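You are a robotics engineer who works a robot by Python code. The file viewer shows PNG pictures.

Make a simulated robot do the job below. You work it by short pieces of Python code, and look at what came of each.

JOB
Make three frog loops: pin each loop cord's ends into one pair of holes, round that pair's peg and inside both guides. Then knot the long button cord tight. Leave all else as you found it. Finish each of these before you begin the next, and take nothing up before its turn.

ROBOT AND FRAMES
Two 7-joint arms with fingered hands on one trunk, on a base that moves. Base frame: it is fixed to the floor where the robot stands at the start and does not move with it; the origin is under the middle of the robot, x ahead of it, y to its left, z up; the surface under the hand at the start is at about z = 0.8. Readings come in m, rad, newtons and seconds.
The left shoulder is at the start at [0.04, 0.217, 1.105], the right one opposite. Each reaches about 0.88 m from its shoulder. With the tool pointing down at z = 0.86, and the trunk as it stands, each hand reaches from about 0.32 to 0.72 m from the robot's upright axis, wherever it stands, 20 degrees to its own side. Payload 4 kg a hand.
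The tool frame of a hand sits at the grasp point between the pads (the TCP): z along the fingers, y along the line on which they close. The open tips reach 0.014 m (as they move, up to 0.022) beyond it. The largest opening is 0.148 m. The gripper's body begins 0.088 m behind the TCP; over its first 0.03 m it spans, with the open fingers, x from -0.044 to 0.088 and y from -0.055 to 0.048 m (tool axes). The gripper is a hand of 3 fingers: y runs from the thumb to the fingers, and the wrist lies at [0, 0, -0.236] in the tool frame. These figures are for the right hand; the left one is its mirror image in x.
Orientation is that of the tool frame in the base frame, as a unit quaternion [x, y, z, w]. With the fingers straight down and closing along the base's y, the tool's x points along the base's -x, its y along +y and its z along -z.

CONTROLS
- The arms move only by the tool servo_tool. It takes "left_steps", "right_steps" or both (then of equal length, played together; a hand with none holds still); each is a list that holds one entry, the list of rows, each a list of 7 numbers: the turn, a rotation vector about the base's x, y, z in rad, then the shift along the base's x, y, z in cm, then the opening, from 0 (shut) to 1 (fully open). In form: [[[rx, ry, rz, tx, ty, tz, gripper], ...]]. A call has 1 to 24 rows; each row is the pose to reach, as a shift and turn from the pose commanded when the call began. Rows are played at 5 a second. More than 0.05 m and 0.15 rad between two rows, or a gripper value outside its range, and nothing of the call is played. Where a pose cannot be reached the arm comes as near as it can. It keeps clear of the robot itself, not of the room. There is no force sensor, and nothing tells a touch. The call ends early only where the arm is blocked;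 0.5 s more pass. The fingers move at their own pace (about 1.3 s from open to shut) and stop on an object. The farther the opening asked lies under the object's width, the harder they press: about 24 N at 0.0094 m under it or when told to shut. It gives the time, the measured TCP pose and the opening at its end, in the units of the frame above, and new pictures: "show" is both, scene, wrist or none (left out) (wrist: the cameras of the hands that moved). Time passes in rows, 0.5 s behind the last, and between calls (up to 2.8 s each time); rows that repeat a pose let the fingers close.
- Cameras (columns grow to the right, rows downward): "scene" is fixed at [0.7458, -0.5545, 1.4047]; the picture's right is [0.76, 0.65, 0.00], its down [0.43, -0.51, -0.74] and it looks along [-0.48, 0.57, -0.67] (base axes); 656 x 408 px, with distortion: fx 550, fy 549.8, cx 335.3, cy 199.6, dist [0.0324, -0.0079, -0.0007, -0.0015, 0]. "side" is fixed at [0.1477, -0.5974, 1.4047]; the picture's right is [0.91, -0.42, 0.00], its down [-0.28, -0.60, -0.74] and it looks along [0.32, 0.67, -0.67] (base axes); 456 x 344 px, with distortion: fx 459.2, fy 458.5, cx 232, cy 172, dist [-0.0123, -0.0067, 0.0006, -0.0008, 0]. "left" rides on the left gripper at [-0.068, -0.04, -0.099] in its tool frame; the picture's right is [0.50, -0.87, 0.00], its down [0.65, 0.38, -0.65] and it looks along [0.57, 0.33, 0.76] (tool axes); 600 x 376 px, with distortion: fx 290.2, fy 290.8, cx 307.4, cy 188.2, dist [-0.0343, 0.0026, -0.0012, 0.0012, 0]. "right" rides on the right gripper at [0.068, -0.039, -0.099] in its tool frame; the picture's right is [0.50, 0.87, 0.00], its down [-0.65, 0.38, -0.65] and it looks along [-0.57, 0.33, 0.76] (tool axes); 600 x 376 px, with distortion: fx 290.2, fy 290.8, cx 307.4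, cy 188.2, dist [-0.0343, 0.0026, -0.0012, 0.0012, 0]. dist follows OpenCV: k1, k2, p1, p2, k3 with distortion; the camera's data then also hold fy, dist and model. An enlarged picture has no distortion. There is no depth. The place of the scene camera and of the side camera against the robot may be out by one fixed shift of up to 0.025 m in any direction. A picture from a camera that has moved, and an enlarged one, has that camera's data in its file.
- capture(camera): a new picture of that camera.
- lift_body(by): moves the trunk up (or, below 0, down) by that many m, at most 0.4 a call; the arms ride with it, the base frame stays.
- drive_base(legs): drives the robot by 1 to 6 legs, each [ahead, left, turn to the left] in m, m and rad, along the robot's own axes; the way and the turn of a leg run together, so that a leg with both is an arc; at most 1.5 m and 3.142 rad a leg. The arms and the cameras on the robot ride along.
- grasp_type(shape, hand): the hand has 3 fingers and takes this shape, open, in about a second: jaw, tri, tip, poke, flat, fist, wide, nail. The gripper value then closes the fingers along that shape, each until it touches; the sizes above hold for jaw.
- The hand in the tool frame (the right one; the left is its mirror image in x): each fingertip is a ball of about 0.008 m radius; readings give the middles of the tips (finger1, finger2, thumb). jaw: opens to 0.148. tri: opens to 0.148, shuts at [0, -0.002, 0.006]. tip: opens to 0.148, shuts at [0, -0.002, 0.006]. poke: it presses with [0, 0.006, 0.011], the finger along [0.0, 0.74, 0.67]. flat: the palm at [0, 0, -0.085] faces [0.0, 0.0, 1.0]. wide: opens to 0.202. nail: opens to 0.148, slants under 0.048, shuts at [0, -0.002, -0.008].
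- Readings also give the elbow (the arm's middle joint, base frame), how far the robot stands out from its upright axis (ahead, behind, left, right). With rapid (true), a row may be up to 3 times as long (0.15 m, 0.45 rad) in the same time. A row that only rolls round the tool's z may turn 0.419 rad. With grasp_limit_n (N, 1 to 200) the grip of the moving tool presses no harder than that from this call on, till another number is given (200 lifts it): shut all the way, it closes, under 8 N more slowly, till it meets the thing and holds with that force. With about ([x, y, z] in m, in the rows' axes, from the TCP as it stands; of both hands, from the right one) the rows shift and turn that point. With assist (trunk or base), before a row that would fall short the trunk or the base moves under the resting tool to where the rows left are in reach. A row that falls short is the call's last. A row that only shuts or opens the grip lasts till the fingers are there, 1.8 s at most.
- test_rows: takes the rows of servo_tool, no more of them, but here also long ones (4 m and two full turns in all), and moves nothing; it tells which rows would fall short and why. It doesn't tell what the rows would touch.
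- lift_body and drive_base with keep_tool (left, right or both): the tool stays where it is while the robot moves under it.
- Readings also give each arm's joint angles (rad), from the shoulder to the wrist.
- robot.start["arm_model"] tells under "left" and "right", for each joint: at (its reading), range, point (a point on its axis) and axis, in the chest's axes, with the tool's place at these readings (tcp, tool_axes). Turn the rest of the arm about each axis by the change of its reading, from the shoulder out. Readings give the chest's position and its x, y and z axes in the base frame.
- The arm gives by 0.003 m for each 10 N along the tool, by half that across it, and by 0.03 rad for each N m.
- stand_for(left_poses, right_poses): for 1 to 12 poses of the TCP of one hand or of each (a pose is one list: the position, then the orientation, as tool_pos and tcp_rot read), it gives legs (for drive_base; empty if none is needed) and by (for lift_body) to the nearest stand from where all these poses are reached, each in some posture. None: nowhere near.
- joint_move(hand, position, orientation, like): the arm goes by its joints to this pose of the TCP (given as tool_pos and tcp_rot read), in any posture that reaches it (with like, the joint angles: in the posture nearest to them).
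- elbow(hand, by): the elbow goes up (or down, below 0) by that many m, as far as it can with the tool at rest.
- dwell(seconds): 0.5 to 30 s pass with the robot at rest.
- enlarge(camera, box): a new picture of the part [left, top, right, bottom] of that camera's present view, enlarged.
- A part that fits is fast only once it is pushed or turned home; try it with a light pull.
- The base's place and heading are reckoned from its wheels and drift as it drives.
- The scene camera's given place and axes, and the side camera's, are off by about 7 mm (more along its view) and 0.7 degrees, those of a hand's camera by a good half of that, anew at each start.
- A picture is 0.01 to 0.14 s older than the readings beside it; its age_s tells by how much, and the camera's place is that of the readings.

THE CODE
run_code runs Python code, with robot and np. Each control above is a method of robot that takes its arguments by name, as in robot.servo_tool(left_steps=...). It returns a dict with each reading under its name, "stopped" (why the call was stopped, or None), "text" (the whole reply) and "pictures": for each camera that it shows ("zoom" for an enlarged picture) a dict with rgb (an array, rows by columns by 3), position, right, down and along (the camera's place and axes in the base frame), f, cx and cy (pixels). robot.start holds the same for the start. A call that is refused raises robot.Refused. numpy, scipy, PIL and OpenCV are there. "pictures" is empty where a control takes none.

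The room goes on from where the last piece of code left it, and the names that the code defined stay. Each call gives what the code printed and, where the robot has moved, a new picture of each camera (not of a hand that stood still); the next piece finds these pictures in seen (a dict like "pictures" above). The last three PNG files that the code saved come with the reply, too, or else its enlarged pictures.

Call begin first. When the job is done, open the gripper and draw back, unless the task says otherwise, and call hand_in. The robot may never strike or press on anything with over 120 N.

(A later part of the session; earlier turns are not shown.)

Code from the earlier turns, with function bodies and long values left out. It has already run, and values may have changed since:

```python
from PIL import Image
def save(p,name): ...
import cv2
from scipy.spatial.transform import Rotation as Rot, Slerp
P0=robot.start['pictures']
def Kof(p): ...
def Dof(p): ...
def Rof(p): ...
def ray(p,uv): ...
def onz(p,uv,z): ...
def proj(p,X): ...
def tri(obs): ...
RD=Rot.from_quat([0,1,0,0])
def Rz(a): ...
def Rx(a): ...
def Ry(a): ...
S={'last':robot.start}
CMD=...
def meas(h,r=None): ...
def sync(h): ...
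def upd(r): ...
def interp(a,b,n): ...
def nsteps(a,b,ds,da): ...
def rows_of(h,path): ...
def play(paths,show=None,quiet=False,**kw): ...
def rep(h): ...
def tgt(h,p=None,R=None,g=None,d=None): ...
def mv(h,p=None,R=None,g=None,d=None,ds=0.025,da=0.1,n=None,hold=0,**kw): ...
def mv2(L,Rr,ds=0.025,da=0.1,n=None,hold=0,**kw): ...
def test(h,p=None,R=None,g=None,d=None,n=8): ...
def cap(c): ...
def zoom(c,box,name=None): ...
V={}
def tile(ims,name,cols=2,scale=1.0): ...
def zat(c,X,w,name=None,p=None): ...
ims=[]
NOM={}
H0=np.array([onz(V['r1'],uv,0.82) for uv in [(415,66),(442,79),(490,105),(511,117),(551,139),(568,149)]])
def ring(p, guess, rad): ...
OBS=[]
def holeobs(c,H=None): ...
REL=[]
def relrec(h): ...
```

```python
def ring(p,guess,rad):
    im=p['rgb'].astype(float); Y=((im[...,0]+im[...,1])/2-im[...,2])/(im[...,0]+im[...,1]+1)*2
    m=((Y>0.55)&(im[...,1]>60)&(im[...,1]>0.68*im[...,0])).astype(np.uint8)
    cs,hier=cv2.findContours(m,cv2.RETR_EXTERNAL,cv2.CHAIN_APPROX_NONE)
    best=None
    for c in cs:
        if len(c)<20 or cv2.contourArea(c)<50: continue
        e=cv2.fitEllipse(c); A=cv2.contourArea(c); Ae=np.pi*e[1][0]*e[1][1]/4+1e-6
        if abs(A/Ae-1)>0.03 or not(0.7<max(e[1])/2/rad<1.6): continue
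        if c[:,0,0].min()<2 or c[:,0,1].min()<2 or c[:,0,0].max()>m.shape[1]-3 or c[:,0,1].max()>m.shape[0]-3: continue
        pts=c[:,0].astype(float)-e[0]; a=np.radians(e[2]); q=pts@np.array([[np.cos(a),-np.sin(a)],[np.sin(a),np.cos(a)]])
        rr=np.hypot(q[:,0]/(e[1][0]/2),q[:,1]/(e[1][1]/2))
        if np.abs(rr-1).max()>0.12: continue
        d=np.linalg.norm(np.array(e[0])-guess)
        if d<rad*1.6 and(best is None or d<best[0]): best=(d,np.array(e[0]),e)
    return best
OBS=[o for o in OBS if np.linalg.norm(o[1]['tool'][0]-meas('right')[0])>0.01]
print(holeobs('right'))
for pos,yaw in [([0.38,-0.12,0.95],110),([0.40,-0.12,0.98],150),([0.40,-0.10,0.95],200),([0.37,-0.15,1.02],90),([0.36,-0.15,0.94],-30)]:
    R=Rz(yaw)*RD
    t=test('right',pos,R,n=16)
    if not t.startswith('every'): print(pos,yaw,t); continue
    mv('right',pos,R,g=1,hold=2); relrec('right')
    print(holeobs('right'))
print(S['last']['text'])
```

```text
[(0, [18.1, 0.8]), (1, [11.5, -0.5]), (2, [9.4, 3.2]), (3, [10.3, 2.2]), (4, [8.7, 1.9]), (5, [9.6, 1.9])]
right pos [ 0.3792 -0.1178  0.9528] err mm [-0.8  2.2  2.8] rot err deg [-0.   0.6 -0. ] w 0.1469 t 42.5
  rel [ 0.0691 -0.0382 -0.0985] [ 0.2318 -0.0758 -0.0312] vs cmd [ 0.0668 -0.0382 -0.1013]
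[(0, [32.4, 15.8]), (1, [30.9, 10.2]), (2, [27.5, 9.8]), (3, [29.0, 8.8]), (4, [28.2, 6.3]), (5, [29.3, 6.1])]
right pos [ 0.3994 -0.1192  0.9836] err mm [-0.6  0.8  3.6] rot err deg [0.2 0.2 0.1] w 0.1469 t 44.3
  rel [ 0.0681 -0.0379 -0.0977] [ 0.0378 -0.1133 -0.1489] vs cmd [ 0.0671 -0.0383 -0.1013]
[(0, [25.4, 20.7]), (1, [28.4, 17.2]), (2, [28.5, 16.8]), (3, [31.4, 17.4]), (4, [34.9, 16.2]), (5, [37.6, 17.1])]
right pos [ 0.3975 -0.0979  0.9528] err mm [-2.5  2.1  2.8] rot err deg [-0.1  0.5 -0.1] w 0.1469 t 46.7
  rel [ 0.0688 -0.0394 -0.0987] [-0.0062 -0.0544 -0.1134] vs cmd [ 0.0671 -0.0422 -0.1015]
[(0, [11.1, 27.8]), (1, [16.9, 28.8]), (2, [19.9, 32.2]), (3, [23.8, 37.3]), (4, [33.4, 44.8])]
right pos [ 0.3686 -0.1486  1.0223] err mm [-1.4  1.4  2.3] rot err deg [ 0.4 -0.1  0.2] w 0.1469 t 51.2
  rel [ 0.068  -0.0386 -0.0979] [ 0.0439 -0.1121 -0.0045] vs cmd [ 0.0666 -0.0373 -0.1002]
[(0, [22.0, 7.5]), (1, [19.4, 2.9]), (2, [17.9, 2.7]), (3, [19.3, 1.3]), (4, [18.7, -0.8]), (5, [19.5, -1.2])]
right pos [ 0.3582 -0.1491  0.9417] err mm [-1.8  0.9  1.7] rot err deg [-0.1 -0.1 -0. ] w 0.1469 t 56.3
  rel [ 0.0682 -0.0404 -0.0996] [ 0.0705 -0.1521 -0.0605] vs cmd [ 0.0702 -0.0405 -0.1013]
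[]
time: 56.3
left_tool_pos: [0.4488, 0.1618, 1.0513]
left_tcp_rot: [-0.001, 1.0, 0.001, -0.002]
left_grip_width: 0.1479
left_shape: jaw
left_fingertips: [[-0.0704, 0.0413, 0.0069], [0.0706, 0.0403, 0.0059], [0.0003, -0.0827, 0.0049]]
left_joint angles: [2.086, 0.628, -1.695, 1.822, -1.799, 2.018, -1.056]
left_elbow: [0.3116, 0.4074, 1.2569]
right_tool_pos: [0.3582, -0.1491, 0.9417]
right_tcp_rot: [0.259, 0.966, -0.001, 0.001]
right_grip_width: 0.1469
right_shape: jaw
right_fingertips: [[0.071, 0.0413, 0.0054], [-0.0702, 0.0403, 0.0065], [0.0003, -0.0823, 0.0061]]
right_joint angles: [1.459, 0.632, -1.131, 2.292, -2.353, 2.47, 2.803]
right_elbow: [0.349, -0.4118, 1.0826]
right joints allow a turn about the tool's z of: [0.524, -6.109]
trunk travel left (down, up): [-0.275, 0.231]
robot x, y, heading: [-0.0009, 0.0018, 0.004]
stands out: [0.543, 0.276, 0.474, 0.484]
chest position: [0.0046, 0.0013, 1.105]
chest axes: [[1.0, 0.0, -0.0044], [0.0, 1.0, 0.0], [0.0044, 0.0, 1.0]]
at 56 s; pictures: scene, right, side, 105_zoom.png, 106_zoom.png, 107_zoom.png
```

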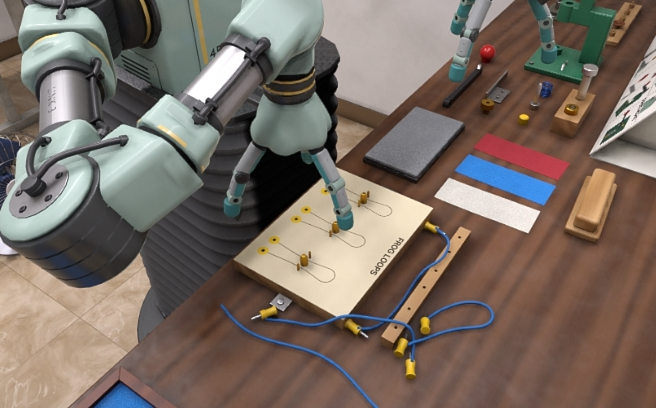

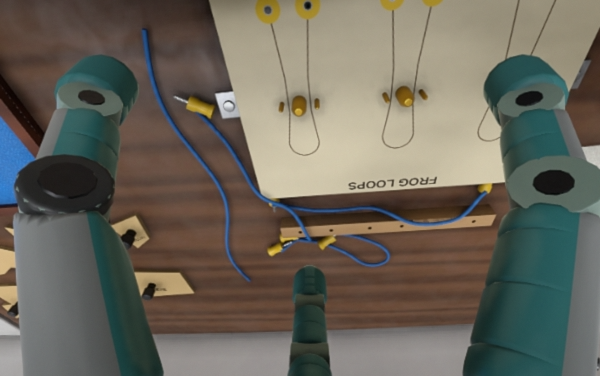

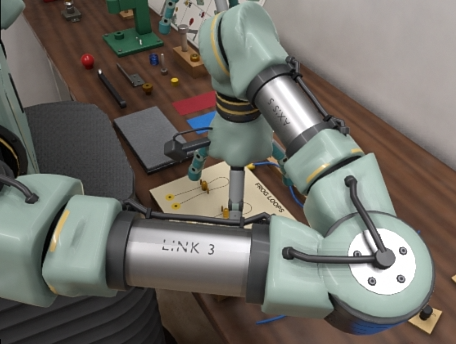

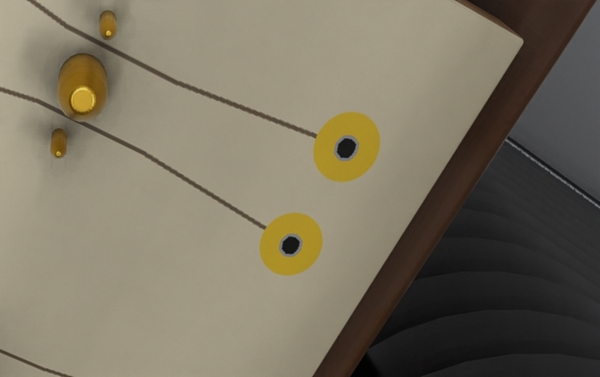

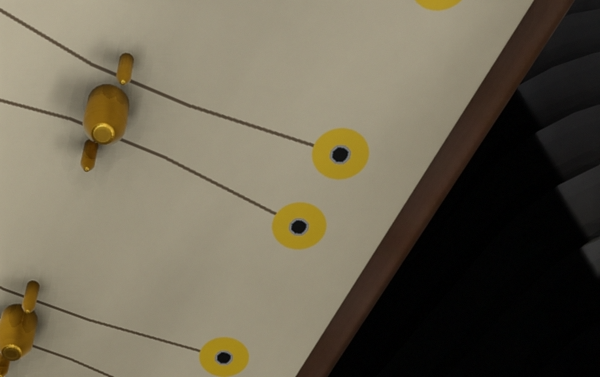

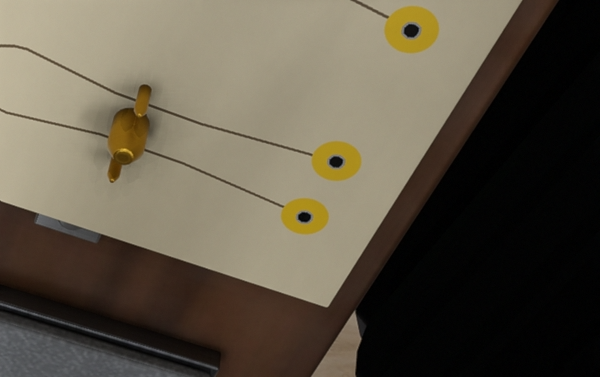

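```python
mv('right',[0.40,-0.42,1.03],Rz(30)*RD,g=1)
print(holeobs('scene',H0+[0,-0.03,0]), holeobs('side',H0+[0,-0.03,0]))
for pos,yaw in [([0.38,0.0,0.97],-60),([0.37,-0.02,0.93],-60),([0.38,-0.05,0.95],-110),([0.39,-0.05,1.0],-150),([0.40,-0.08,0.95],-200),([0.37,-0.03,1.02],-90),([0.36,-0.05,0.96],-20),([0.36,0.03,0.96],0)]:
    R=Rz(yaw+0)*RD
    # left camera is the mirror image
    t=test('left',pos,R,n=16)
    if not t.startswith('every'): print(pos,yaw,t); continue
    mv('left',pos,R,g=1,hold=2); relrec('left')
    print(holeobs('left'))
print(S['last']['text'])
```

```text
right pos [ 0.3995 -0.419   1.0321] err mm [-0.5  1.   2.1] rot err deg [ 0.1 -0.3 -0.2] w 0.1469 t 59.8
[(0, [-9.4, 11.8]), (1, [-10.2, 14.7]), (2, [-13.0, 15.3]), (3, [-16.1, 16.3]), (4, [19.1, -18.6]), (5, [-22.2, 18.6])] [(1, [-1.7, 1.9]), (2, [-0.5, 3.5]), (3, [0.1, 5.0]), (4, [1.8, 7.2]), (5, [2.0, 8.2])]
left pos [0.3801 0.0004 0.9695] err mm [ 0.1  0.4 -0.5] rot err deg [0.1 0.1 0.2] w 0.1479 t 62.7
  rel [-0.0676 -0.0398 -0.1003] [-0.1032  0.0872 -0.0973] vs cmd [-0.0673 -0.0396 -0.0998]
[(4, [36.7, -22.6]), (5, [36.6, -22.7])]
left pos [ 0.3691 -0.02    0.9285] err mm [-0.9  0.  -1.5] rot err deg [0.1 0.1 0.3] w 0.1479 t 64.0
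  rel [-0.0673 -0.04   -0.1001] [-0.0441  0.164   0.0152] vs cmd [-0.0668 -0.0408 -0.0986]
[(4, [45.3, -23.7]), (5, [44.4, -23.1])]
left pos [ 0.3793 -0.0508  0.9511] err mm [-0.7 -0.8  1.1] rot err deg [0.2 0.1 0. ] w 0.1479 t 66.3
  rel [-0.0668 -0.0414 -0.0982] [-0.0888  0.1628 -0.0875] vs cmd [-0.0678 -0.0418 -0.0993]
[(4, [15.3, -18.2]), (5, [14.6, -21.3])]
[0.39, -0.05, 1.0] -150 left hand would fall short: row 16 (row 16: joint 7 at its end (1 is at the shoulder); short by 0.005 m and 0.087 rad; another posture of the arm reaches the last pose; with assist the robot looks for a place from which the rows are in reach)
left fingertips at the last pose, as now bent (base frame): [[0.348, -0.121, 0.996], [0.471, -0.05, 0.996], [0.348, 0.021, 0.996]]
[0.4, -0.08, 0.95] -200 left hand would fall short: row 8, 9, 10, 11, 12, 13, 14, 15, 16 (row 8: joint 7 at its end (1 is at the shoulder); short by 0.002 m and 0.087 rad; another posture of the arm reaches the last pose; with assist the robot looks for a place from which the rows are in reach)
left fingertips at the last pose, as now bent (base frame): [[0.318, -0.094, 0.946], [0.451, -0.143, 0.946], [0.427, -0.003, 0.946]]
left pos [ 0.3698 -0.0305  1.0219] err mm [-0.2 -0.5  1.9] rot err deg [ 0.1  0.1 -0.1] w 0.1479 t 67.6
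  rel [-0.0678 -0.0404 -0.0982] [-0.1391  0.1137  0.0305] vs cmd [-0.0683 -0.0406 -0.1001]
[(4, [13.5, -18.2]), (5, [13.5, -20.1])]
left pos [ 0.3585 -0.05    0.9615] err mm [-1.5  0.   1.5] rot err deg [0.  0.1 0.1] w 0.1479 t 70.7
  rel [-0.0669 -0.0407 -0.0997] [-0.1253  0.0195  0.0318] vs cmd [-0.0655 -0.0412 -0.1012]
[(2, [57.2, -5.3]), (3, [57.7, -6.5]), (4, [54.8, -8.7])]
left pos [0.3606 0.0323 0.9594] err mm [ 0.6  2.3 -0.6] rot err deg [-0.3  0.   0.1] w 0.1479 t 72.4
  rel [-0.0673 -0.0394 -0.0992] [-0.0868 -0.045   0.049 ] vs cmd [-0.0679 -0.0371 -0.0986]
[(2, [44.7, -2.0]), (3, [48.3, -3.1]), (4, [52.5, -6.7]), (5, [54.2, -6.5])]
time: 72.4
left_tool_pos: [0.3606, 0.0323, 0.9594]
left_tcp_rot: [-0.001, 1.0, -0.003, 0.0]
left_grip_width: 0.1479
left_shape: jaw
left_fingertips: [[-0.0704, 0.0413, 0.0069], [0.0706, 0.0403, 0.0059], [0.0003, -0.0827, 0.0049]]
left_joint angles: [1.868, 0.347, -1.576, 2.117, -1.861, 1.815, -0.38]
left_elbow: [0.378, 0.3138, 1.2101]
right_tool_pos: [0.3995, -0.4191, 1.032]
right_tcp_rot: [-0.258, 0.966, 0.002, 0.004]
right_grip_width: 0.1469
right_shape: jaw
right_fingertips: [[0.071, 0.0413, 0.0054], [-0.0702, 0.0403, 0.0065], [0.0003, -0.0823, 0.0061]]
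right_joint angles: [2.018, 1.243, -1.576, 1.855, -2.276, 2.48, 0.742]
right_elbow: [0.1746, -0.5525, 1.1657]
left joints allow a turn about the tool's z of: [2.618, -4.014]
trunk travel left (down, up): [-0.275, 0.231]
robot x, y, heading: [-0.0009, 0.0018, 0.004]
stands out: [0.454, 0.276, 0.368, 0.622]
chest position: [0.0047, -0.0017, 1.1037]
chest axes: [[1.0, 0.0, -0.0039], [0.0, 1.0, 0.0018], [0.0039, -0.0018, 1.0]]
at 72 s; pictures: scene, right, left, side, 147_zoom.png, 152_zoom.png, 153_zoom.png
```

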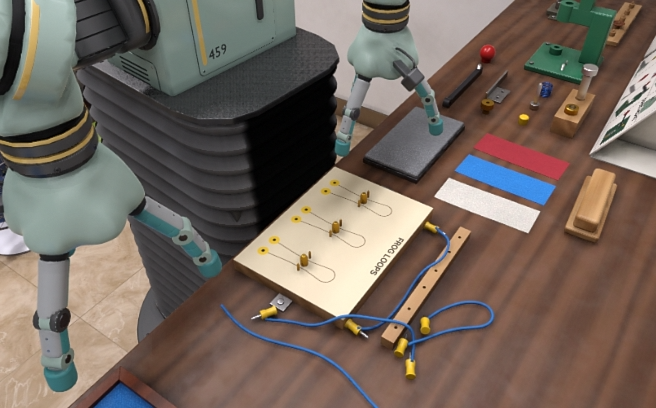

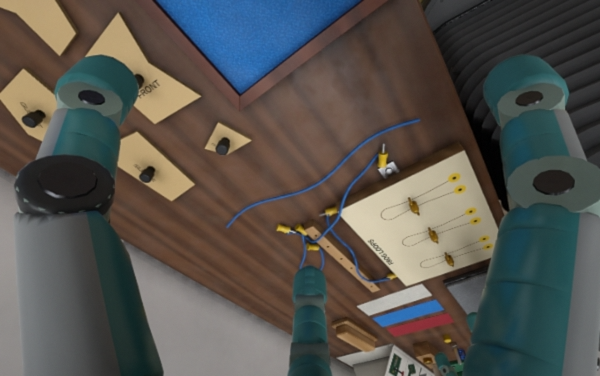

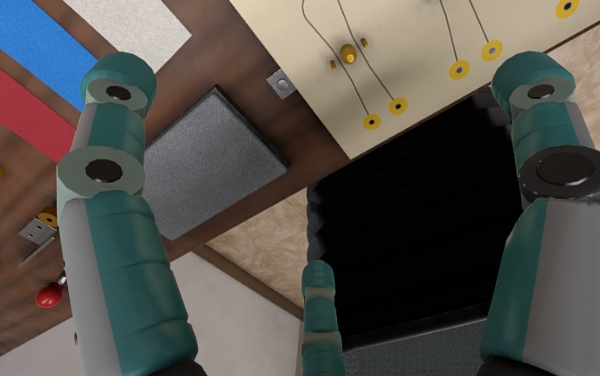

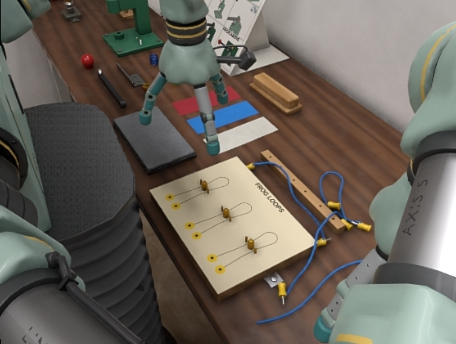

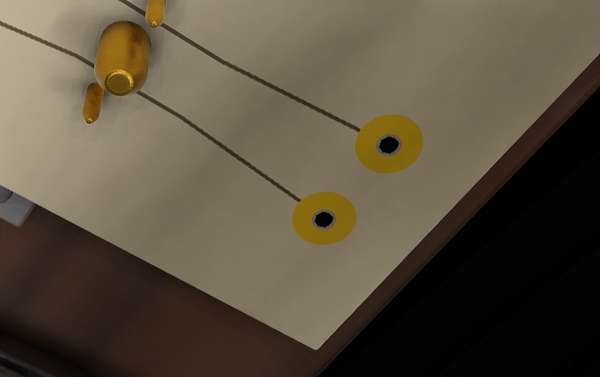

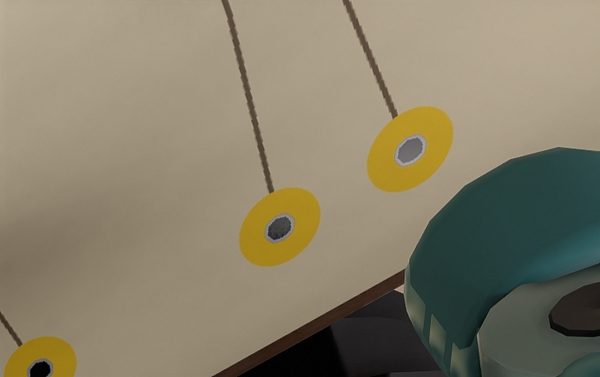

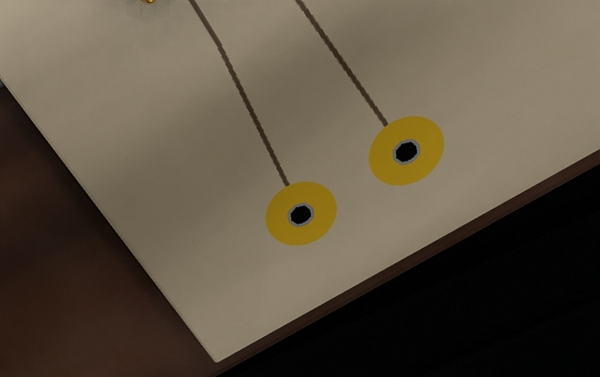

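```python
from scipy.optimize import least_squares
COR={c:np.zeros(6) for c in('left','right','scene','side')}
def corr(p,c,x=None):
    x=COR[c] if x is None else x
    R=Rof(p); q=dict(p); R2=R@Rot.from_rotvec(x[3:]).as_matrix()
    q['position']=np.array(p['position'])+R@x[:3]; q['right'],q['down'],q['along']=R2.T; return q
def solve(obs,cams,H,fixH=False):
    def res(x):
        Hh=H if fixH else x[:18].reshape(6,3); r=[]
        for c,p,i,uv in obs:
            k=cams.index(c); q=corr(p,c,x[18+6*k:24+6*k]); dep=(Hh[i]-q['position'])@q['along']
            r+=list((proj(q,Hh[i])-uv)*dep/p['f']*1000)
        for k in range(len(cams)): r+=list(x[18+6*k:21+6*k]/0.005*0.5)+list(x[21+6*k:24+6*k]/0.01*0.5)
        return np.array(r)
    x0=np.r_[H.ravel(),np.zeros(6*len(cams))]
    s_=least_squares(res,x0,loss='soft_l1',f_scale=0.7,x_scale=0.001)
    r=res(s_.x)[:2*len(obs)].reshape(-1,2)
    return s_.x,r
ob=[o for o in OBS if o[0]=='right']
x,r=solve(ob,['right'],H0); H1=x[:18].reshape(6,3); print(H1,x[18:21],np.degrees(x[21:24])); print(np.round(r,1).tolist())
ob=[o for o in OBS if o[0] in('left','right')]
x,r=solve(ob,['right','left'],H1); H1=x[:18].reshape(6,3); print(H1,x[18:21],np.degrees(x[21:24]),x[24:27],np.degrees(x[27:30])); print(np.round(r,1).tolist())
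```

```text
[[ 0.3127 -0.1764  0.8282]
 [ 0.3102 -0.1508  0.8283]
 [ 0.3053 -0.0977  0.8287]
 [ 0.3028 -0.0721  0.8286]
 [ 0.297  -0.0183  0.8278]
 [ 0.2948  0.0067  0.8283]] [ 0.001   0.002  -0.0012] [ 0.4011 -0.5462 -0.1539]
[[-0.0, 0.7], [-0.0, 0.7], [-0.1, 0.0], [-0.1, 0.0], [-0.1, 0.3], [0.0, 0.3], [-0.7, 0.8], [-1.1, 0.9], [0.3, 0.3], [0.3, 0.2], [0.8, -0.0], [0.6, -0.1], [0.9, -0.5], [1.1, -0.5], [1.2, -0.3], [1.3, -0.3], [1.9, -0.2], [1.8, -0.1], [-0.4, -0.6], [-0.4, -0.6], [-0.3, -0.5], [-0.3, -0.5], [-0.3, -0.3], [-0.2, -0.4], [-1.3, 0.3], [-1.2, 0.3], [-0.8, 0.2], [-0.7, 0.1], [-0.8, 0.0], [-0.3, -0.0], [-0.3, 0.2], [-0.2, 0.2], [0.3, 0.3], [0.4, 0.3], [0.4, 0.0], [0.1, -0.4], [0.1, -0.3], [0.0, -0.2], [0.0, -0.2], [0.2, 0.1], [0.2, 0.1]]
[[ 0.312  -0.1767  0.8232]
 [ 0.3095 -0.1508  0.8232]
 [ 0.3044 -0.0971  0.823 ]
 [ 0.302  -0.0712  0.8229]
 [ 0.2961 -0.0167  0.8218]
 [ 0.2936  0.0096  0.8214]] [ 0.0007 -0.0019  0.0001] [ 0.1642 -0.548   0.0586] [-0.0119 -0.0005 -0.0041] [-0.037   0.7703  0.8566]
[[-0.6, 0.2], [-0.6, 0.2], [-0.3, 0.2], [-0.2, 0.2], [-0.2, -0.0], [-0.1, -0.0], [-0.1, 1.2], [0.1, 1.1], [0.4, 0.5], [0.5, 0.5], [1.1, -0.1], [1.2, -0.0], [1.0, -0.2], [1.1, -0.2], [1.4, -0.5], [1.5, -0.5], [2.1, -0.9], [2.2, -1.0], [-0.6, -0.3], [-0.6, -0.3], [-0.4, -0.4], [-0.5, -0.4], [-0.3, -0.4], [-0.5, -0.5], [-1.3, 0.4], [-1.2, 0.4], [-0.9, 0.2], [-1.0, 0.2], [-0.9, 0.1], [-1.1, -0.1], [-0.2, 0.1], [-0.1, 0.2], [0.2, 0.2], [0.2, 0.1], [0.1, -0.1], [0.2, -0.2], [0.2, -0.1], [0.2, -0.1], [0.2, 0.0], [0.5, 0.2], [0.4, 0.3], [0.2, -0.2], [-0.1, -0.3], [0.1, -0.2], [-0.1, -0.4], [-0.3, 0.6], [-0.5, 0.5], [0.1, 0.1], [0.0, 0.1], [-1.6, -0.1], [-1.5, -0.3], [-1.3, -0.3], [0.8, 0.0], [1.1, -0.0], [1.0, 0.3], [0.8, 0.3]]
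at 72 s; pictures: none, as the robot has not moved
```

```python
COR['right']=x[18:24].copy(); COR['left']=x[24:30].copy()
def holeobs(c,H):
    p=cap(c) if c in('left','right') else P0[c]; out=[]; pc=corr(p,c)
    for k in range(3):
        X=(H[2*k]+H[2*k+1])/2; u=proj(pc,X)
        if not(10<u[0]<p['rgb'].shape[1]-10 and 10<u[1]<p['rgb'].shape[0]-10): continue
        z=zat(c,X,150 if c in('left','right') else 110,p=pc); zc=corr(z,c)
        for i in(2*k,2*k+1):
            dep=(H[i]-z['position'])@z['along']; b=ring(z,proj(zc,H[i]),z['f']*0.0085/dep)
            if b: 
                q={k_:v for k_,v in z.items() if k_!='rgb'}; OBS.append((c,q,i,b[1])); out.append((i,np.round((b[1]-proj(zc,H[i]))*dep/z['f']*1000,1).tolist()))
    return out
for pos,R in [([0.38,-0.03,0.98],Rx(-30)*Rz(-60)*RD),([0.42,-0.08,0.97],Ry(30)*Rz(-30)*RD),([0.36,-0.02,0.97],Rx(-25)*Rz(30)*RD),([0.36,-0.10,1.0],Ry(-25)*Rz(-30)*RD),([0.38,-0.12,0.95],Rz(20)*RD),([0.37,-0.12,0.97],Rz(90)*RD),([0.37,-0.07,0.95],Rz(120)*RD),([0.37,-0.02,0.97],Rx(-30)*Rz(120)*RD)]:
    t=test('left',pos,R,n=16)
    if not t.startswith('every'): print(pos,t[:200]); continue
    mv('left',pos,R,g=1,hold=2)
    print(holeobs('left',H1))
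mv('left',[0.42,0.17,1.05],Rz(120)*RD)
```

```text
left pos [ 0.3789 -0.0299  0.9835] err mm [-1.1  0.1  3.5] rot err deg [-0.   0.1 -0. ] w 0.1479 t 75.3
[(2, [0.4, 1.1]), (3, [0.3, 1.2]), (4, [-0.4, 1.2]), (5, [-0.4, 1.1])]
left pos [ 0.4194 -0.0808  0.9724] err mm [-0.6 -0.8  2.4] rot err deg [-0.3 -0.2  0.1] w 0.1479 t 77.9
[(2, [-1.8, -1.1]), (3, [-1.7, -1.0]), (4, [-1.4, -0.8]), (5, [-1.0, -0.8])]
left pos [ 0.3586 -0.0197  0.9723] err mm [-1.4  0.3  2.3] rot err deg [-0.1 -0.1  0.3] w 0.1479 t 80.7
[(0, [1.4, 0.5]), (1, [0.9, 0.5]), (2, [0.0, 0.4]), (3, [-0.1, 0.3]), (4, [0.2, -0.3]), (5, [0.5, -0.4])]
left pos [ 0.3596 -0.1018  1.0006] err mm [-0.4 -1.8  0.6] rot err deg [-0.3 -0.  -0.4] w 0.1479 t 84.0
[(0, [1.1, -0.2]), (1, [0.9, 0.1]), (2, [0.4, 0.6]), (3, [0.4, 0.7]), (4, [-0.1, 0.6]), (5, [-0.1, 0.6])]
left pos [ 0.3799 -0.1204  0.952 ] err mm [-0.1 -0.4  2. ] rot err deg [-0.1  0.1  0. ] w 0.1479 t 86.4
[(0, [-1.0, 0.8]), (1, [-1.2, 0.6]), (2, [-1.6, 0.4]), (3, [-1.5, 0.3]), (4, [-1.3, -0.1]), (5, [-0.9, -0.2])]
left pos [ 0.3692 -0.1208  0.9708] err mm [-0.8 -0.8  0.8] rot err deg [ 0.1 -0.1  0. ] w 0.1479 t 89.5
[(0, [-2.7, -0.4]), (1, [-2.8, -0.6]), (2, [-3.0, -1.0]), (3, [-3.0, -1.1])]
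left pos [ 0.3684 -0.0699  0.9516] err mm [-1.6  0.1  1.6] rot err deg [ 0.1  0.4 -0.3] w 0.1479 t 91.5
[(0, [0.8, -1.3]), (1, [0.7, -1.5]), (2, [0.4, -1.8]), (3, [0.3, -1.9])]
left pos [ 0.3678 -0.0214  0.9724] err mm [-2.2 -1.4  2.4] rot err deg [ 0.4 -0.1 -0.3] w 0.1479 t 93.3
[(0, [0.9, -2.3]), (1, [0.6, -2.5]), (2, [-0.1, -2.8]), (3, [-0.4, -2.8])]
left pos [0.4181 0.1712 1.0505] err mm [-1.9  1.2  0.5] rot err deg [-0.   0.2 -0.3] w 0.1479 t 95.7
at 96 s; pictures: scene, left, side, 192_zoom.png, 196_zoom.png, 197_zoom.png
```

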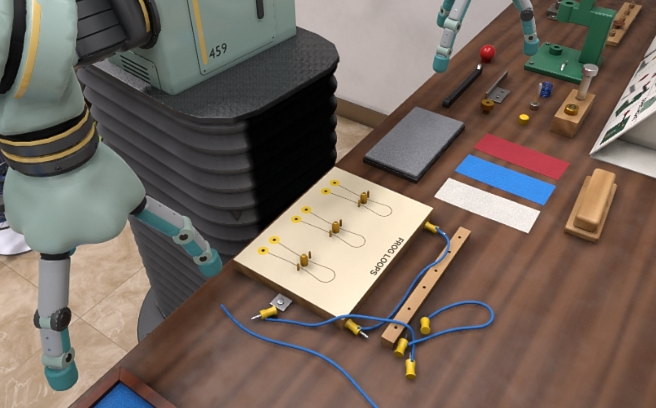

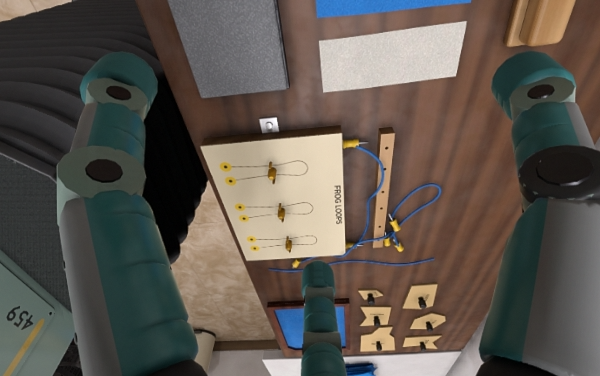

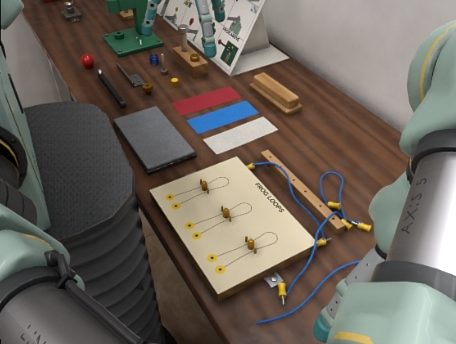

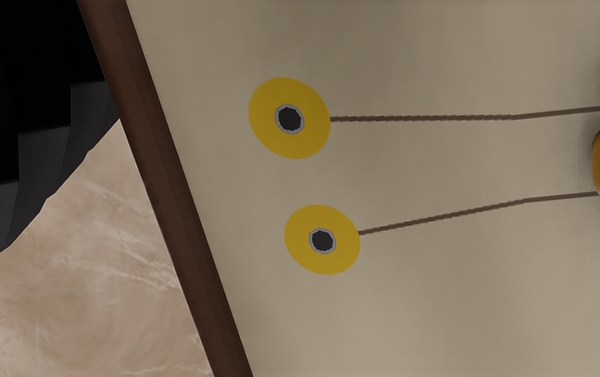

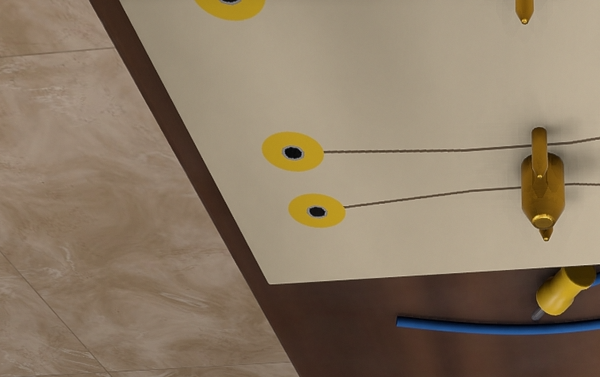

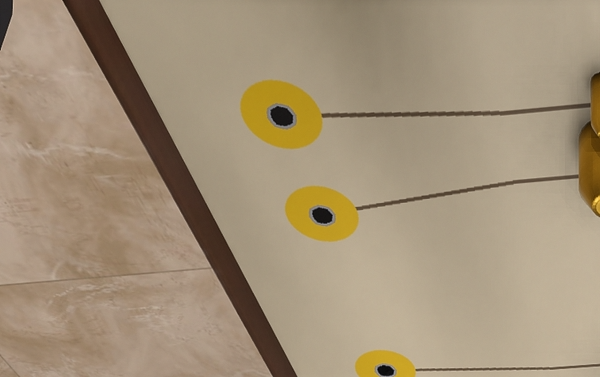

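```python
for pos,R in [([0.38,-0.18,0.98],Rx(30)*Rz(60)*RD),([0.38,-0.15,0.96],Rx(40)*Rz(90)*RD),([0.42,-0.12,0.97],Ry(30)*Rz(90)*RD),([0.36,-0.12,1.0],Ry(-25)*Rz(90)*RD),([0.38,-0.10,0.98],Rx(-20)*Rz(60)*RD),([0.38,-0.16,0.97],Rx(30)*Rz(150)*RD)]:
    t=test('right',pos,R,n=16)
    if not t.startswith('every'): print(pos,t[:200]); continue
    mv('right',pos,R,g=1,hold=2)
    print(holeobs('right',H1))
mv('right',[0.45,-0.40,1.03],Rz(90)*RD)
ob=[o for o in OBS if o[0] in('left','right')]
x,r=solve(ob,['right','left'],H1); H1=x[:18].reshape(6,3); print(H1,x[18:21],np.degrees(x[21:24]),x[24:27],np.degrees(x[27:30])); print(np.sqrt((r**2).mean()),np.abs(r).max())
COR['right']=x[18:24].copy(); COR['left']=x[24:30].copy()
for c in('left','right'):
    x,r=solve([o for o in ob if o[0]==c],[c],H1); print(c,x[:18].reshape(6,3)-H1,x[18:21],np.degrees(x[21:24]),np.sqrt((r**2).mean()))
```

```text
right pos [ 0.38   -0.1775  0.9827] err mm [0.  2.5 2.7] rot err deg [0.3 0.1 0.1] w 0.1469 t 99.0
[(2, [-0.9, -0.0]), (3, [-1.0, 0.1]), (4, [-1.6, 0.8]), (5, [-1.6, 0.9])]
right pos [ 0.3788 -0.1482  0.9623] err mm [-1.2  1.8  2.3] rot err deg [-0.1  0.1  0. ] w 0.1469 t 100.8
[(2, [1.8, -0.5]), (3, [1.8, -0.5]), (4, [1.1, -0.1]), (5, [1.1, 0.1])]
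right pos [ 0.4193 -0.1192  0.9711] err mm [-0.7  0.8  1.1] rot err deg [-0.1 -0.3 -0.2] w 0.1469 t 104.1
[(1, [-0.8, -1.0]), (2, [-0.9, -0.9]), (3, [-0.9, -1.0]), (4, [-0.8, -0.9]), (5, [-0.6, -1.0])]
[0.36, -0.12, 1.0] right hand would fall short: row 16 (row 16: joint 4 at its end (1 is at the shoulder); short by 0.003 m and 0.035 rad; the last pose is in reach with the trunk moved by -0.05 m; with assist the robot
right pos [ 0.3787 -0.0979  0.9824] err mm [-1.3  2.1  2.4] rot err deg [0.2 0.  0.1] w 0.1469 t 106.5
[(0, [-0.5, 0.9]), (1, [-0.5, 0.8]), (2, [-0.6, 0.9]), (3, [-0.6, 0.8]), (4, [-1.2, 0.6]), (5, [-1.1, 0.4])]
right pos [ 0.3775 -0.1598  0.9727] err mm [-2.5  0.2  2.7] rot err deg [-0.2  0.2  0. ] w 0.1469 t 110.9
[(0, [1.0, 0.3]), (1, [0.9, 0.2]), (2, [0.5, 0.2]), (3, [0.5, 0.2]), (4, [0.0, 0.1]), (5, [-0.0, 0.3])]
right pos [ 0.4481 -0.3988  1.0329] err mm [-1.9  1.2  2.9] rot err deg [0.2 0.1 0. ] w 0.1469 t 113.9
[[ 0.312  -0.1769  0.8212]
 [ 0.3095 -0.1509  0.8211]
 [ 0.3043 -0.0969  0.8209]
 [ 0.3017 -0.0709  0.8209]
 [ 0.2964 -0.0169  0.8209]
 [ 0.2939  0.009   0.8208]] [-0.0002 -0.0032  0.0009] [ 0.113  -0.3502  0.0182] [-0.0099 -0.001  -0.0021] [0.0167 0.529  0.4375]
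0.7437859202897311 2.4959997013691635
left [[-0.0002  0.0011  0.0013]
 [-0.0001  0.0011  0.0012]
 [-0.0001  0.0008  0.0001]
 [-0.      0.0008  0.0002]
 [ 0.0001  0.0008  0.    ]
 [ 0.0002  0.001  -0.0001]] [-0.0097 -0.0017 -0.0025] [-0.1639  0.3541  0.7123] 0.8037231996602516
right [[ 0.0007  0.0003  0.0004]
 [ 0.0006  0.      0.0005]
 [ 0.0009 -0.0008  0.0014]
 [ 0.0009 -0.0012  0.0013]
 [ 0.0006 -0.0017  0.0009]
 [ 0.0007 -0.0023  0.0011]] [ 0.     -0.0022  0.0034] [ 0.4008 -0.2936 -0.2335] 0.5674150155542292
at 114 s; pictures: scene, right, side, 226_zoom.png, 227_zoom.png, 228_zoom.png
```

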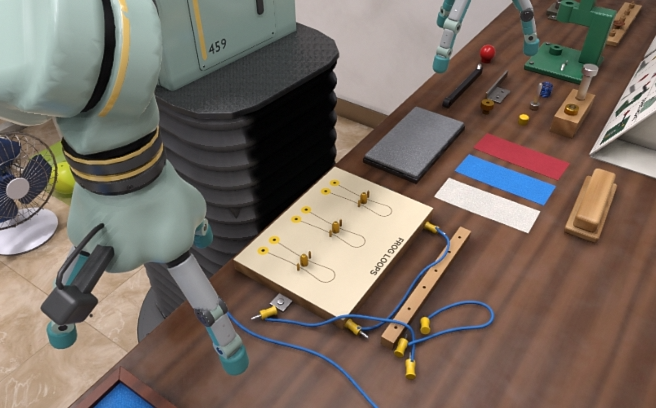

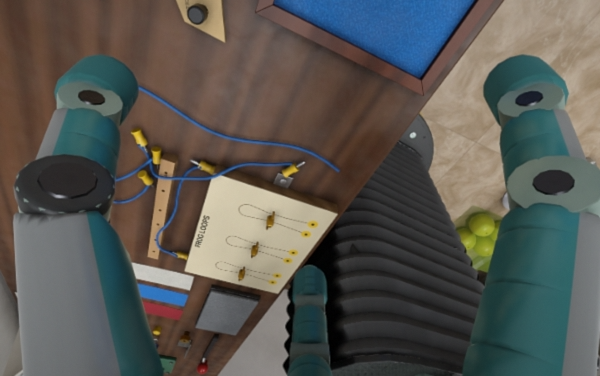

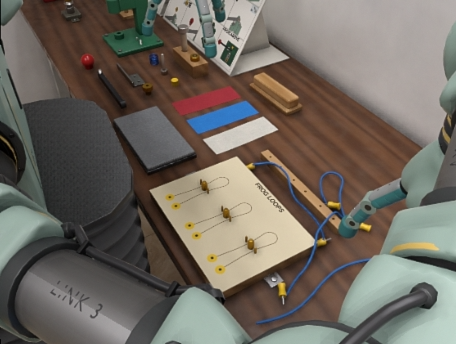

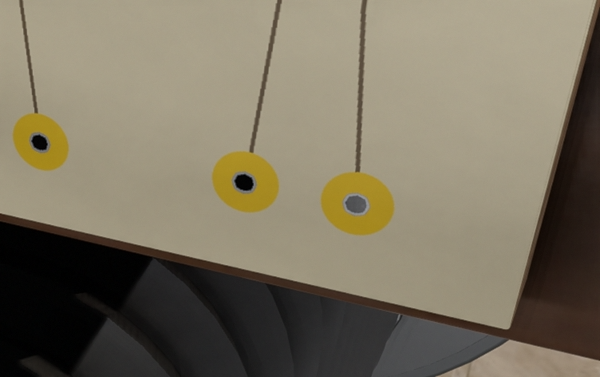

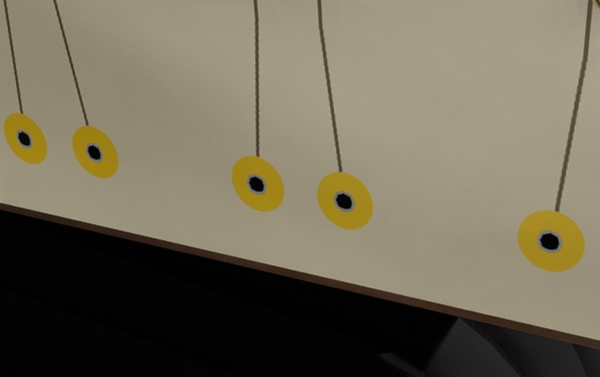

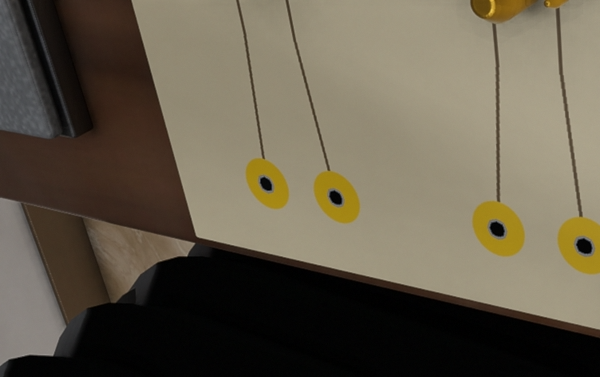

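```python
H=H1.copy(); H[:,2]=0.821
def C(c):
    p=cap(c); q=corr(p,c); q['cam']=c; return q
def Z(c,X,w,name=None,p=None):
    p=p or C(c); z=corr(zat(c,X,w,name,p=p),c); z['cam']=c; return z
def ortho(p,z,xr,yr,res=0.0005,grid=0.02,name=None):
    xs=np.arange(xr[1],xr[0],-res); ys=np.arange(yr[1],yr[0],-res)
    XX,YY=np.meshgrid(xs,ys,indexing='ij'); P=np.c_[XX.ravel(),YY.ravel(),np.full(XX.size,z)]
    out=np.zeros(XX.shape+(3,),np.uint8)
    for q in (p if isinstance(p,list) else [p]):
        Xc=(P-q['position'])@Rof(q); ok=Xc[:,2]>0.01; n=Xc[:,:2]/np.maximum(Xc[:,2:],0.01); k1,k2,p1,p2,k3=Dof(q); r2=(n**2).sum(1); ok&=r2<2.5
        f=1+k1*r2+k2*r2**2; xd=n[:,0]*f+2*p1*n[:,0]*n[:,1]+p2*(r2+2*n[:,0]**2); yd=n[:,1]*f+p1*(r2+2*n[:,1]**2)+2*p2*n[:,0]*n[:,1]
        u=(xd*q['f']+q['cx']).reshape(XX.shape).astype(np.float32); v=(yd*q.get('fy',q['f'])+q['cy']).reshape(XX.shape).astype(np.float32)
        ok=ok.reshape(XX.shape)&(u>1)&(v>1)&(u<q['rgb'].shape[1]-2)&(v<q['rgb'].shape[0]-2)
        out[ok]=cv2.remap(q['rgb'],u,v,cv2.INTER_CUBIC)[ok]
    raw=out.copy()
    if grid:
        ov=out.copy()
        for gx in np.arange(np.ceil(xr[0]/grid)*grid,xr[1],grid):
            i=int(round((xr[1]-gx)/res)); cv2.line(ov,(0,i),(out.shape[1],i),(255,255,255),1); cv2.putText(out,'%d'%round(gx*1000),(1,i-2),0,0.4,(0,255,0),1); cv2.putText(ov,'%d'%round(gx*1000),(1,i-2),0,0.4,(0,255,0),1)
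        for gy in np.arange(np.ceil(yr[0]/grid)*grid,yr[1],grid):
            j=int(round((yr[1]-gy)/res)); cv2.line(ov,(j,0),(j,out.shape[0]),(255,255,255),1); cv2.putText(out,'%d'%round(gy*1000),(j-14,10),0,0.4,(0,255,0),1); cv2.putText(ov,'%d'%round(gy*1000),(j-14,10),0,0.4,(0,255,0),1)
        out=cv2.addWeighted(out,0.75,ov,0.25,0)
    if name: Image.fromarray(out).save(name)
    return out
def mosaic(c,box,nx,ny):
    l,t,r,b=box; ps=[]
    for i in range(nx):
        for j in range(ny):
            w=(r-l)/nx;h=(b-t)/ny
            ps.append(corr(zoom(c,[max(l+i*w-3,0),max(t+j*h-3,0),l+(i+1)*w+3,t+(j+1)*h+3]),c))
    return ps
def lookpose(h,cam,at,up):
    # tool pose that puts the camera at cam, looking at 'at' with the picture's up near 'up'
    a=np.array(at,float)-cam; a/=np.linalg.norm(a); d=-np.array(up,float); d-=a*(d@a); d/=np.linalg.norm(d); r=np.cross(d,a)
    R=Rot.from_matrix(np.array([r,d,a]).T)*NOM[h][1].inv()
    return np.array(cam)-R.apply([0.068 if h=='right' else -0.068,-0.0395,-0.099]),R
pp,RR=lookpose('right',np.array([0.50,-0.20,1.15]),[0.50,-0.17,0.8],[0,1,0])
print(pp,RR.as_matrix(),test('right',pp,RR,n=20))
pp,RR=lookpose('right',np.array([0.50,-0.20,1.15]),[0.50,-0.17,0.8],[-1,0,0])
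print(pp,RR.as_matrix(),test('right',pp,RR,n=20))
```

```text
[ 0.5001 -0.1841  1.0246] [[ 0.4993  0.8664 -0.0016]
 [ 0.6059 -0.3478  0.7154]
 [ 0.6193 -0.3582 -0.6987]] every row is in reach
right fingertips at the last pose, as now bent (base frame): [[0.57, -0.15, 1.052], [0.499, -0.236, 0.964], [0.428, -0.15, 1.052]]
[ 0.4949 -0.1891  1.0241] [[-0.6566  0.3772 -0.6532]
 [ 0.4492  0.8912  0.0631]
 [ 0.6059 -0.252  -0.7546]] every row is in reach
right fingertips at the last pose, as now bent (base frame): [[0.458, -0.119, 1.055], [0.552, -0.183, 0.969], [0.459, -0.261, 1.043]]
at 114 s; pictures: scene, side
```

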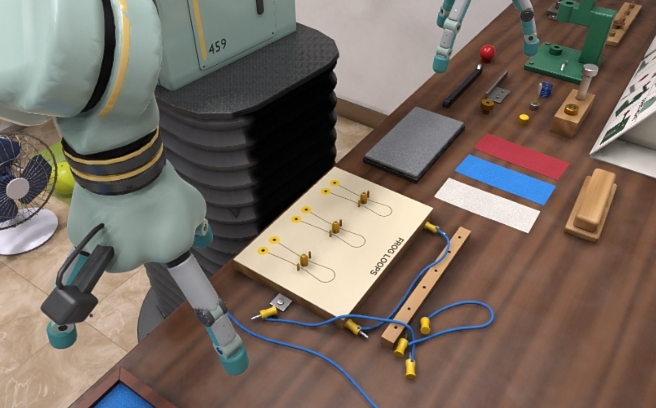

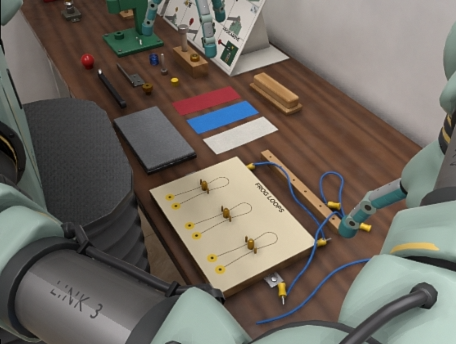

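```python
mv('right',[0.48,-0.33,1.02],Rx(-15)*Rz(60)*RD,hold=2)
M1=mosaic('right',[130,0,480,260],2,2)
ortho(M1,0.803,[0.26,0.70],[-0.36,0.06],res=0.0004,name='a.png');
```

```text
right pos [ 0.477  -0.3289  1.0215] err mm [-3.   1.1  1.5] rot err deg [ 0.3  0.2 -0.1] w 0.1469 t 115.5
at 116 s; pictures: scene, right, side, a.png
```

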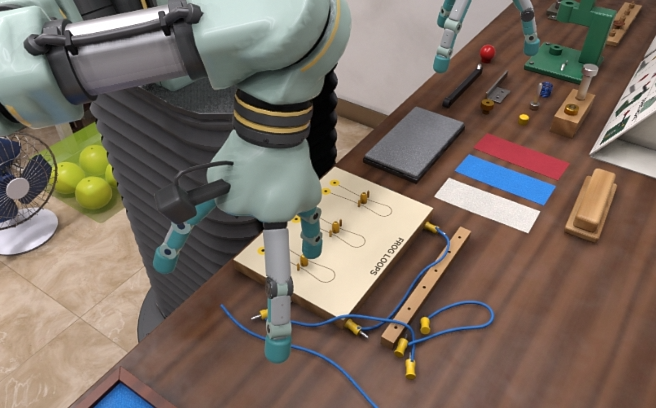

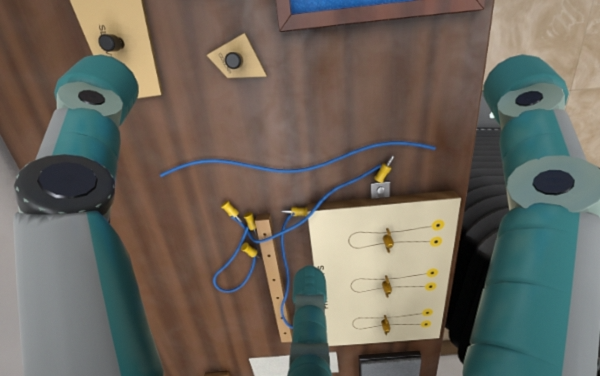

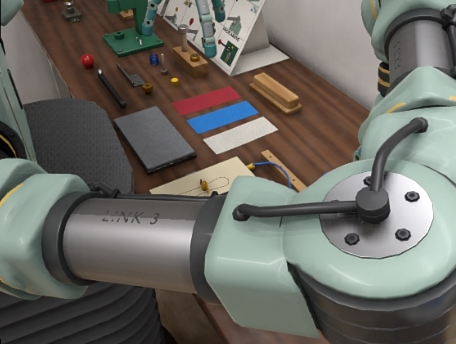

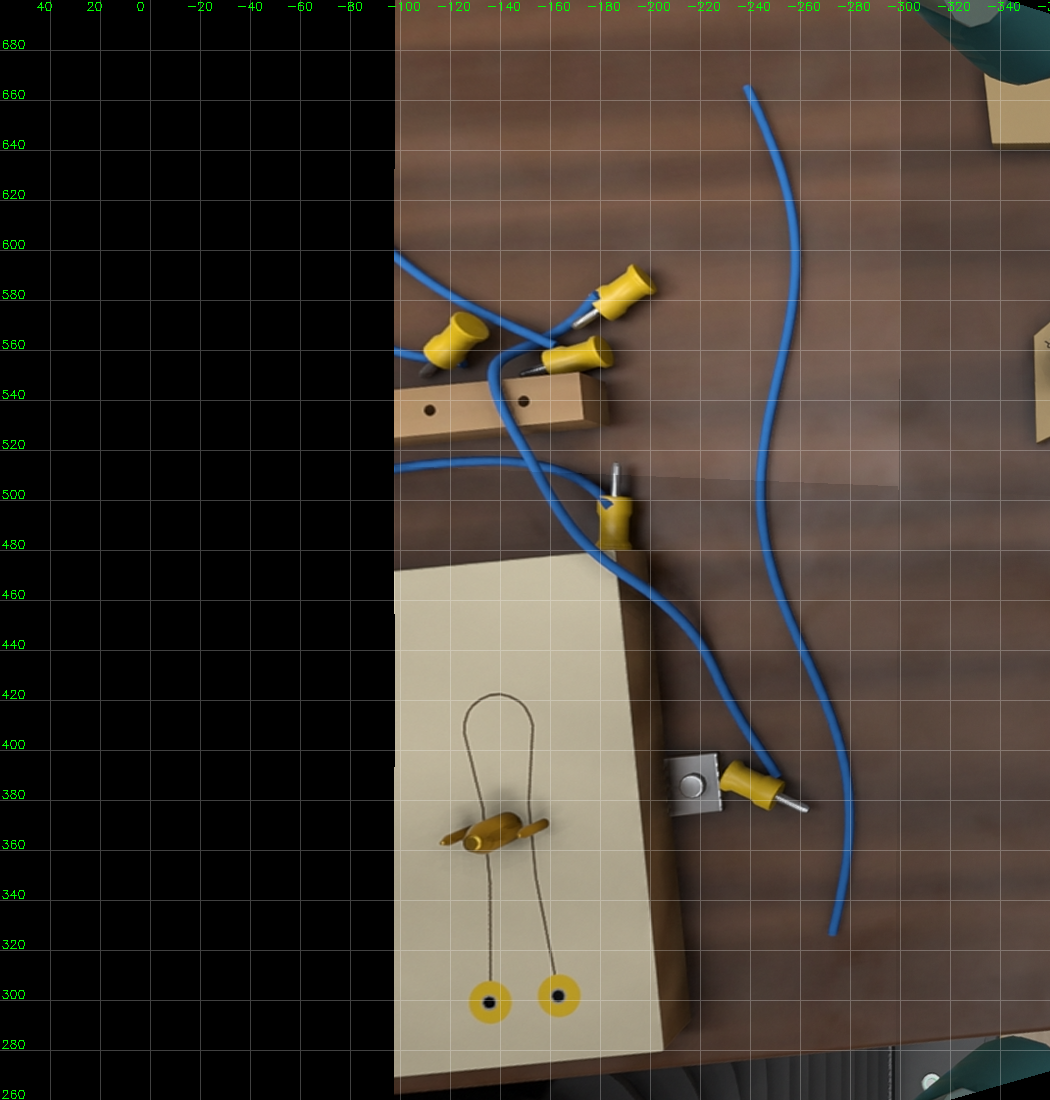

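```python
mv('right',[0.46,-0.20,1.0],Rz(90)*RD,g=0.13,hold=2)
pp,RR=lookpose('left',np.array([0.48,0.08,1.0]),[0.48,-0.20,1.0],[0,0,-1])
print(pp,RR.as_matrix(),test('left',pp,RR,n=20))
```

```text
right pos [ 0.4575 -0.1986  1.003 ] err mm [-2.5  1.4  3. ] rot err deg [0.2 0.2 0. ] w 0.0252 t 117.7
[ 0.4799 -0.0463  0.995 ] [[ 0.5011 -0.8654 -0.0001]
 [-0.5647 -0.3269 -0.7578]
 [ 0.6558  0.3798 -0.6525]] every row is in reach
left fingertips at the last pose, as now bent (base frame): [[0.408, -0.024, 0.962], [0.479, -0.104, 1.055], [0.55, -0.024, 0.962]]
at 118 s; pictures: scene, right, side
```

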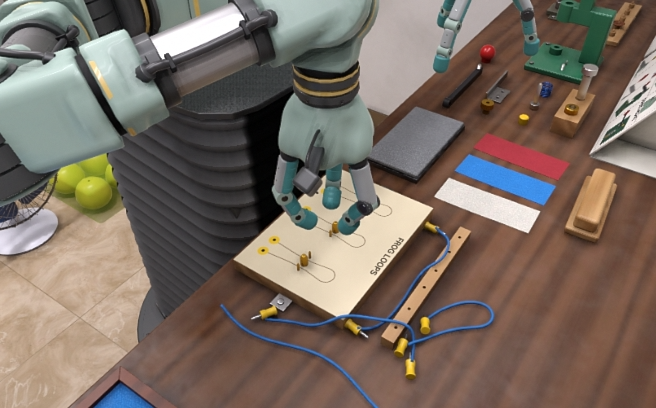

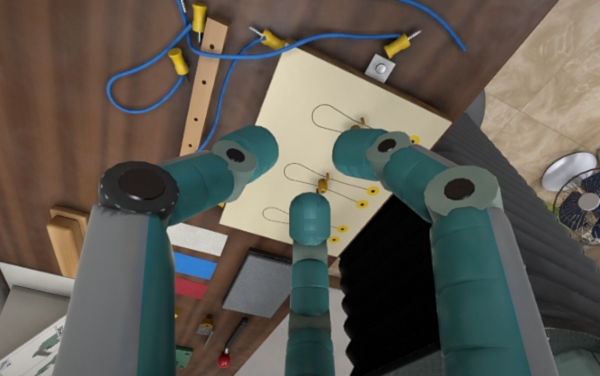

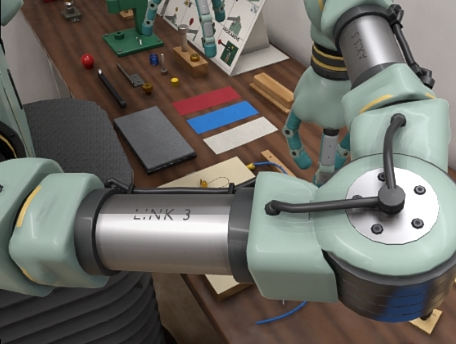

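```python
mv('left',pp+[0,0.03,0],RR,hold=2)
def tool(h):
    p=cap(h); R=Rot.from_matrix(Rof(p))*NOMR[h].inv()
    return np.array(p['position'])-R.apply(NOMP[h]),R
NOMP={'right':np.array([0.0685,-0.0394,-0.0986]),'left':np.array([-0.0674,-0.040,-0.0992])}
NOMR={h:Rot.from_rotvec(np.mean([r_[2] for r_ in REL if r_[0]==h],0))*NOM[h][1] for h in NOMP}
for h in NOMP: NOMP[h]=np.mean([r_[1] for r_ in REL if r_[0]==h],0); print(h,NOMP[h])
def planeview(p,O,ex,ey,xr,yr,res=0.0002,grid=0.01):
    # picture of the plane O+a*ex+b*ey ; a to the right, b downward
    n=np.cross(ex,ey); M=np.array([-ey,-ex,np.cross(-ey,-ex)]).T
    q=dict(p); q['position']=(p['position']-O)@M
    for k in('right','down','along'): q[k]=np.array(p[k])@M
    return ortho(q,0,[-yr[1],-yr[0]],[-xr[1],-xr[0]],res,grid)
ims=[]
for g in [0.13,0.08,0.0]:
    r=mv('right',g=g,hold=3); print(r['right_fingertips'])
    t,R=meas('right'); z=Z('left',t+[0.01,0,0.02],150)
    ims.append(planeview(z,t,R.apply([0,-1,0]),R.apply([0,0,1]),[-0.05,0.08],[-0.06,0.03]))
tile(ims,'a.png')
```

```text
left pos [ 0.4775 -0.016   0.9965] err mm [-2.4  0.3  1.5] rot err deg [ 0.4 -0.   0.1] w 0.1479 t 120.2
right [ 0.0687 -0.0394 -0.0984]
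left [-0.0673 -0.0403 -0.0993]
right pos [ 0.4571 -0.1991  1.0033] err mm [-2.9  0.9  3.3] rot err deg [ 0.2  0.1 -0.2] w 0.0197 t 121.1
[[0.0155, 0.0094, 0.0058], [-0.0146, 0.0086, 0.0063], [0.0006, -0.0187, 0.0059]]
right pos [ 0.4571 -0.199   1.0033] err mm [-2.9  1.   3.3] rot err deg [0.2 0.1 0. ] w 0.0131 t 122.7
[[0.0127, 0.0068, 0.0061], [-0.0119, 0.0072, 0.0058], [-0.0002, -0.0145, 0.0049]]
right pos [ 0.4571 -0.1991  1.0033] err mm [-2.9  0.9  3.3] rot err deg [0.2 0.1 0. ] w 0.0 t 124.1
[[0.0047, 0.0035, 0.0061], [-0.0052, 0.0031, 0.0062], [0.0002, -0.0059, 0.0058]]
at 124 s; pictures: scene, right, left, side, a.png
```

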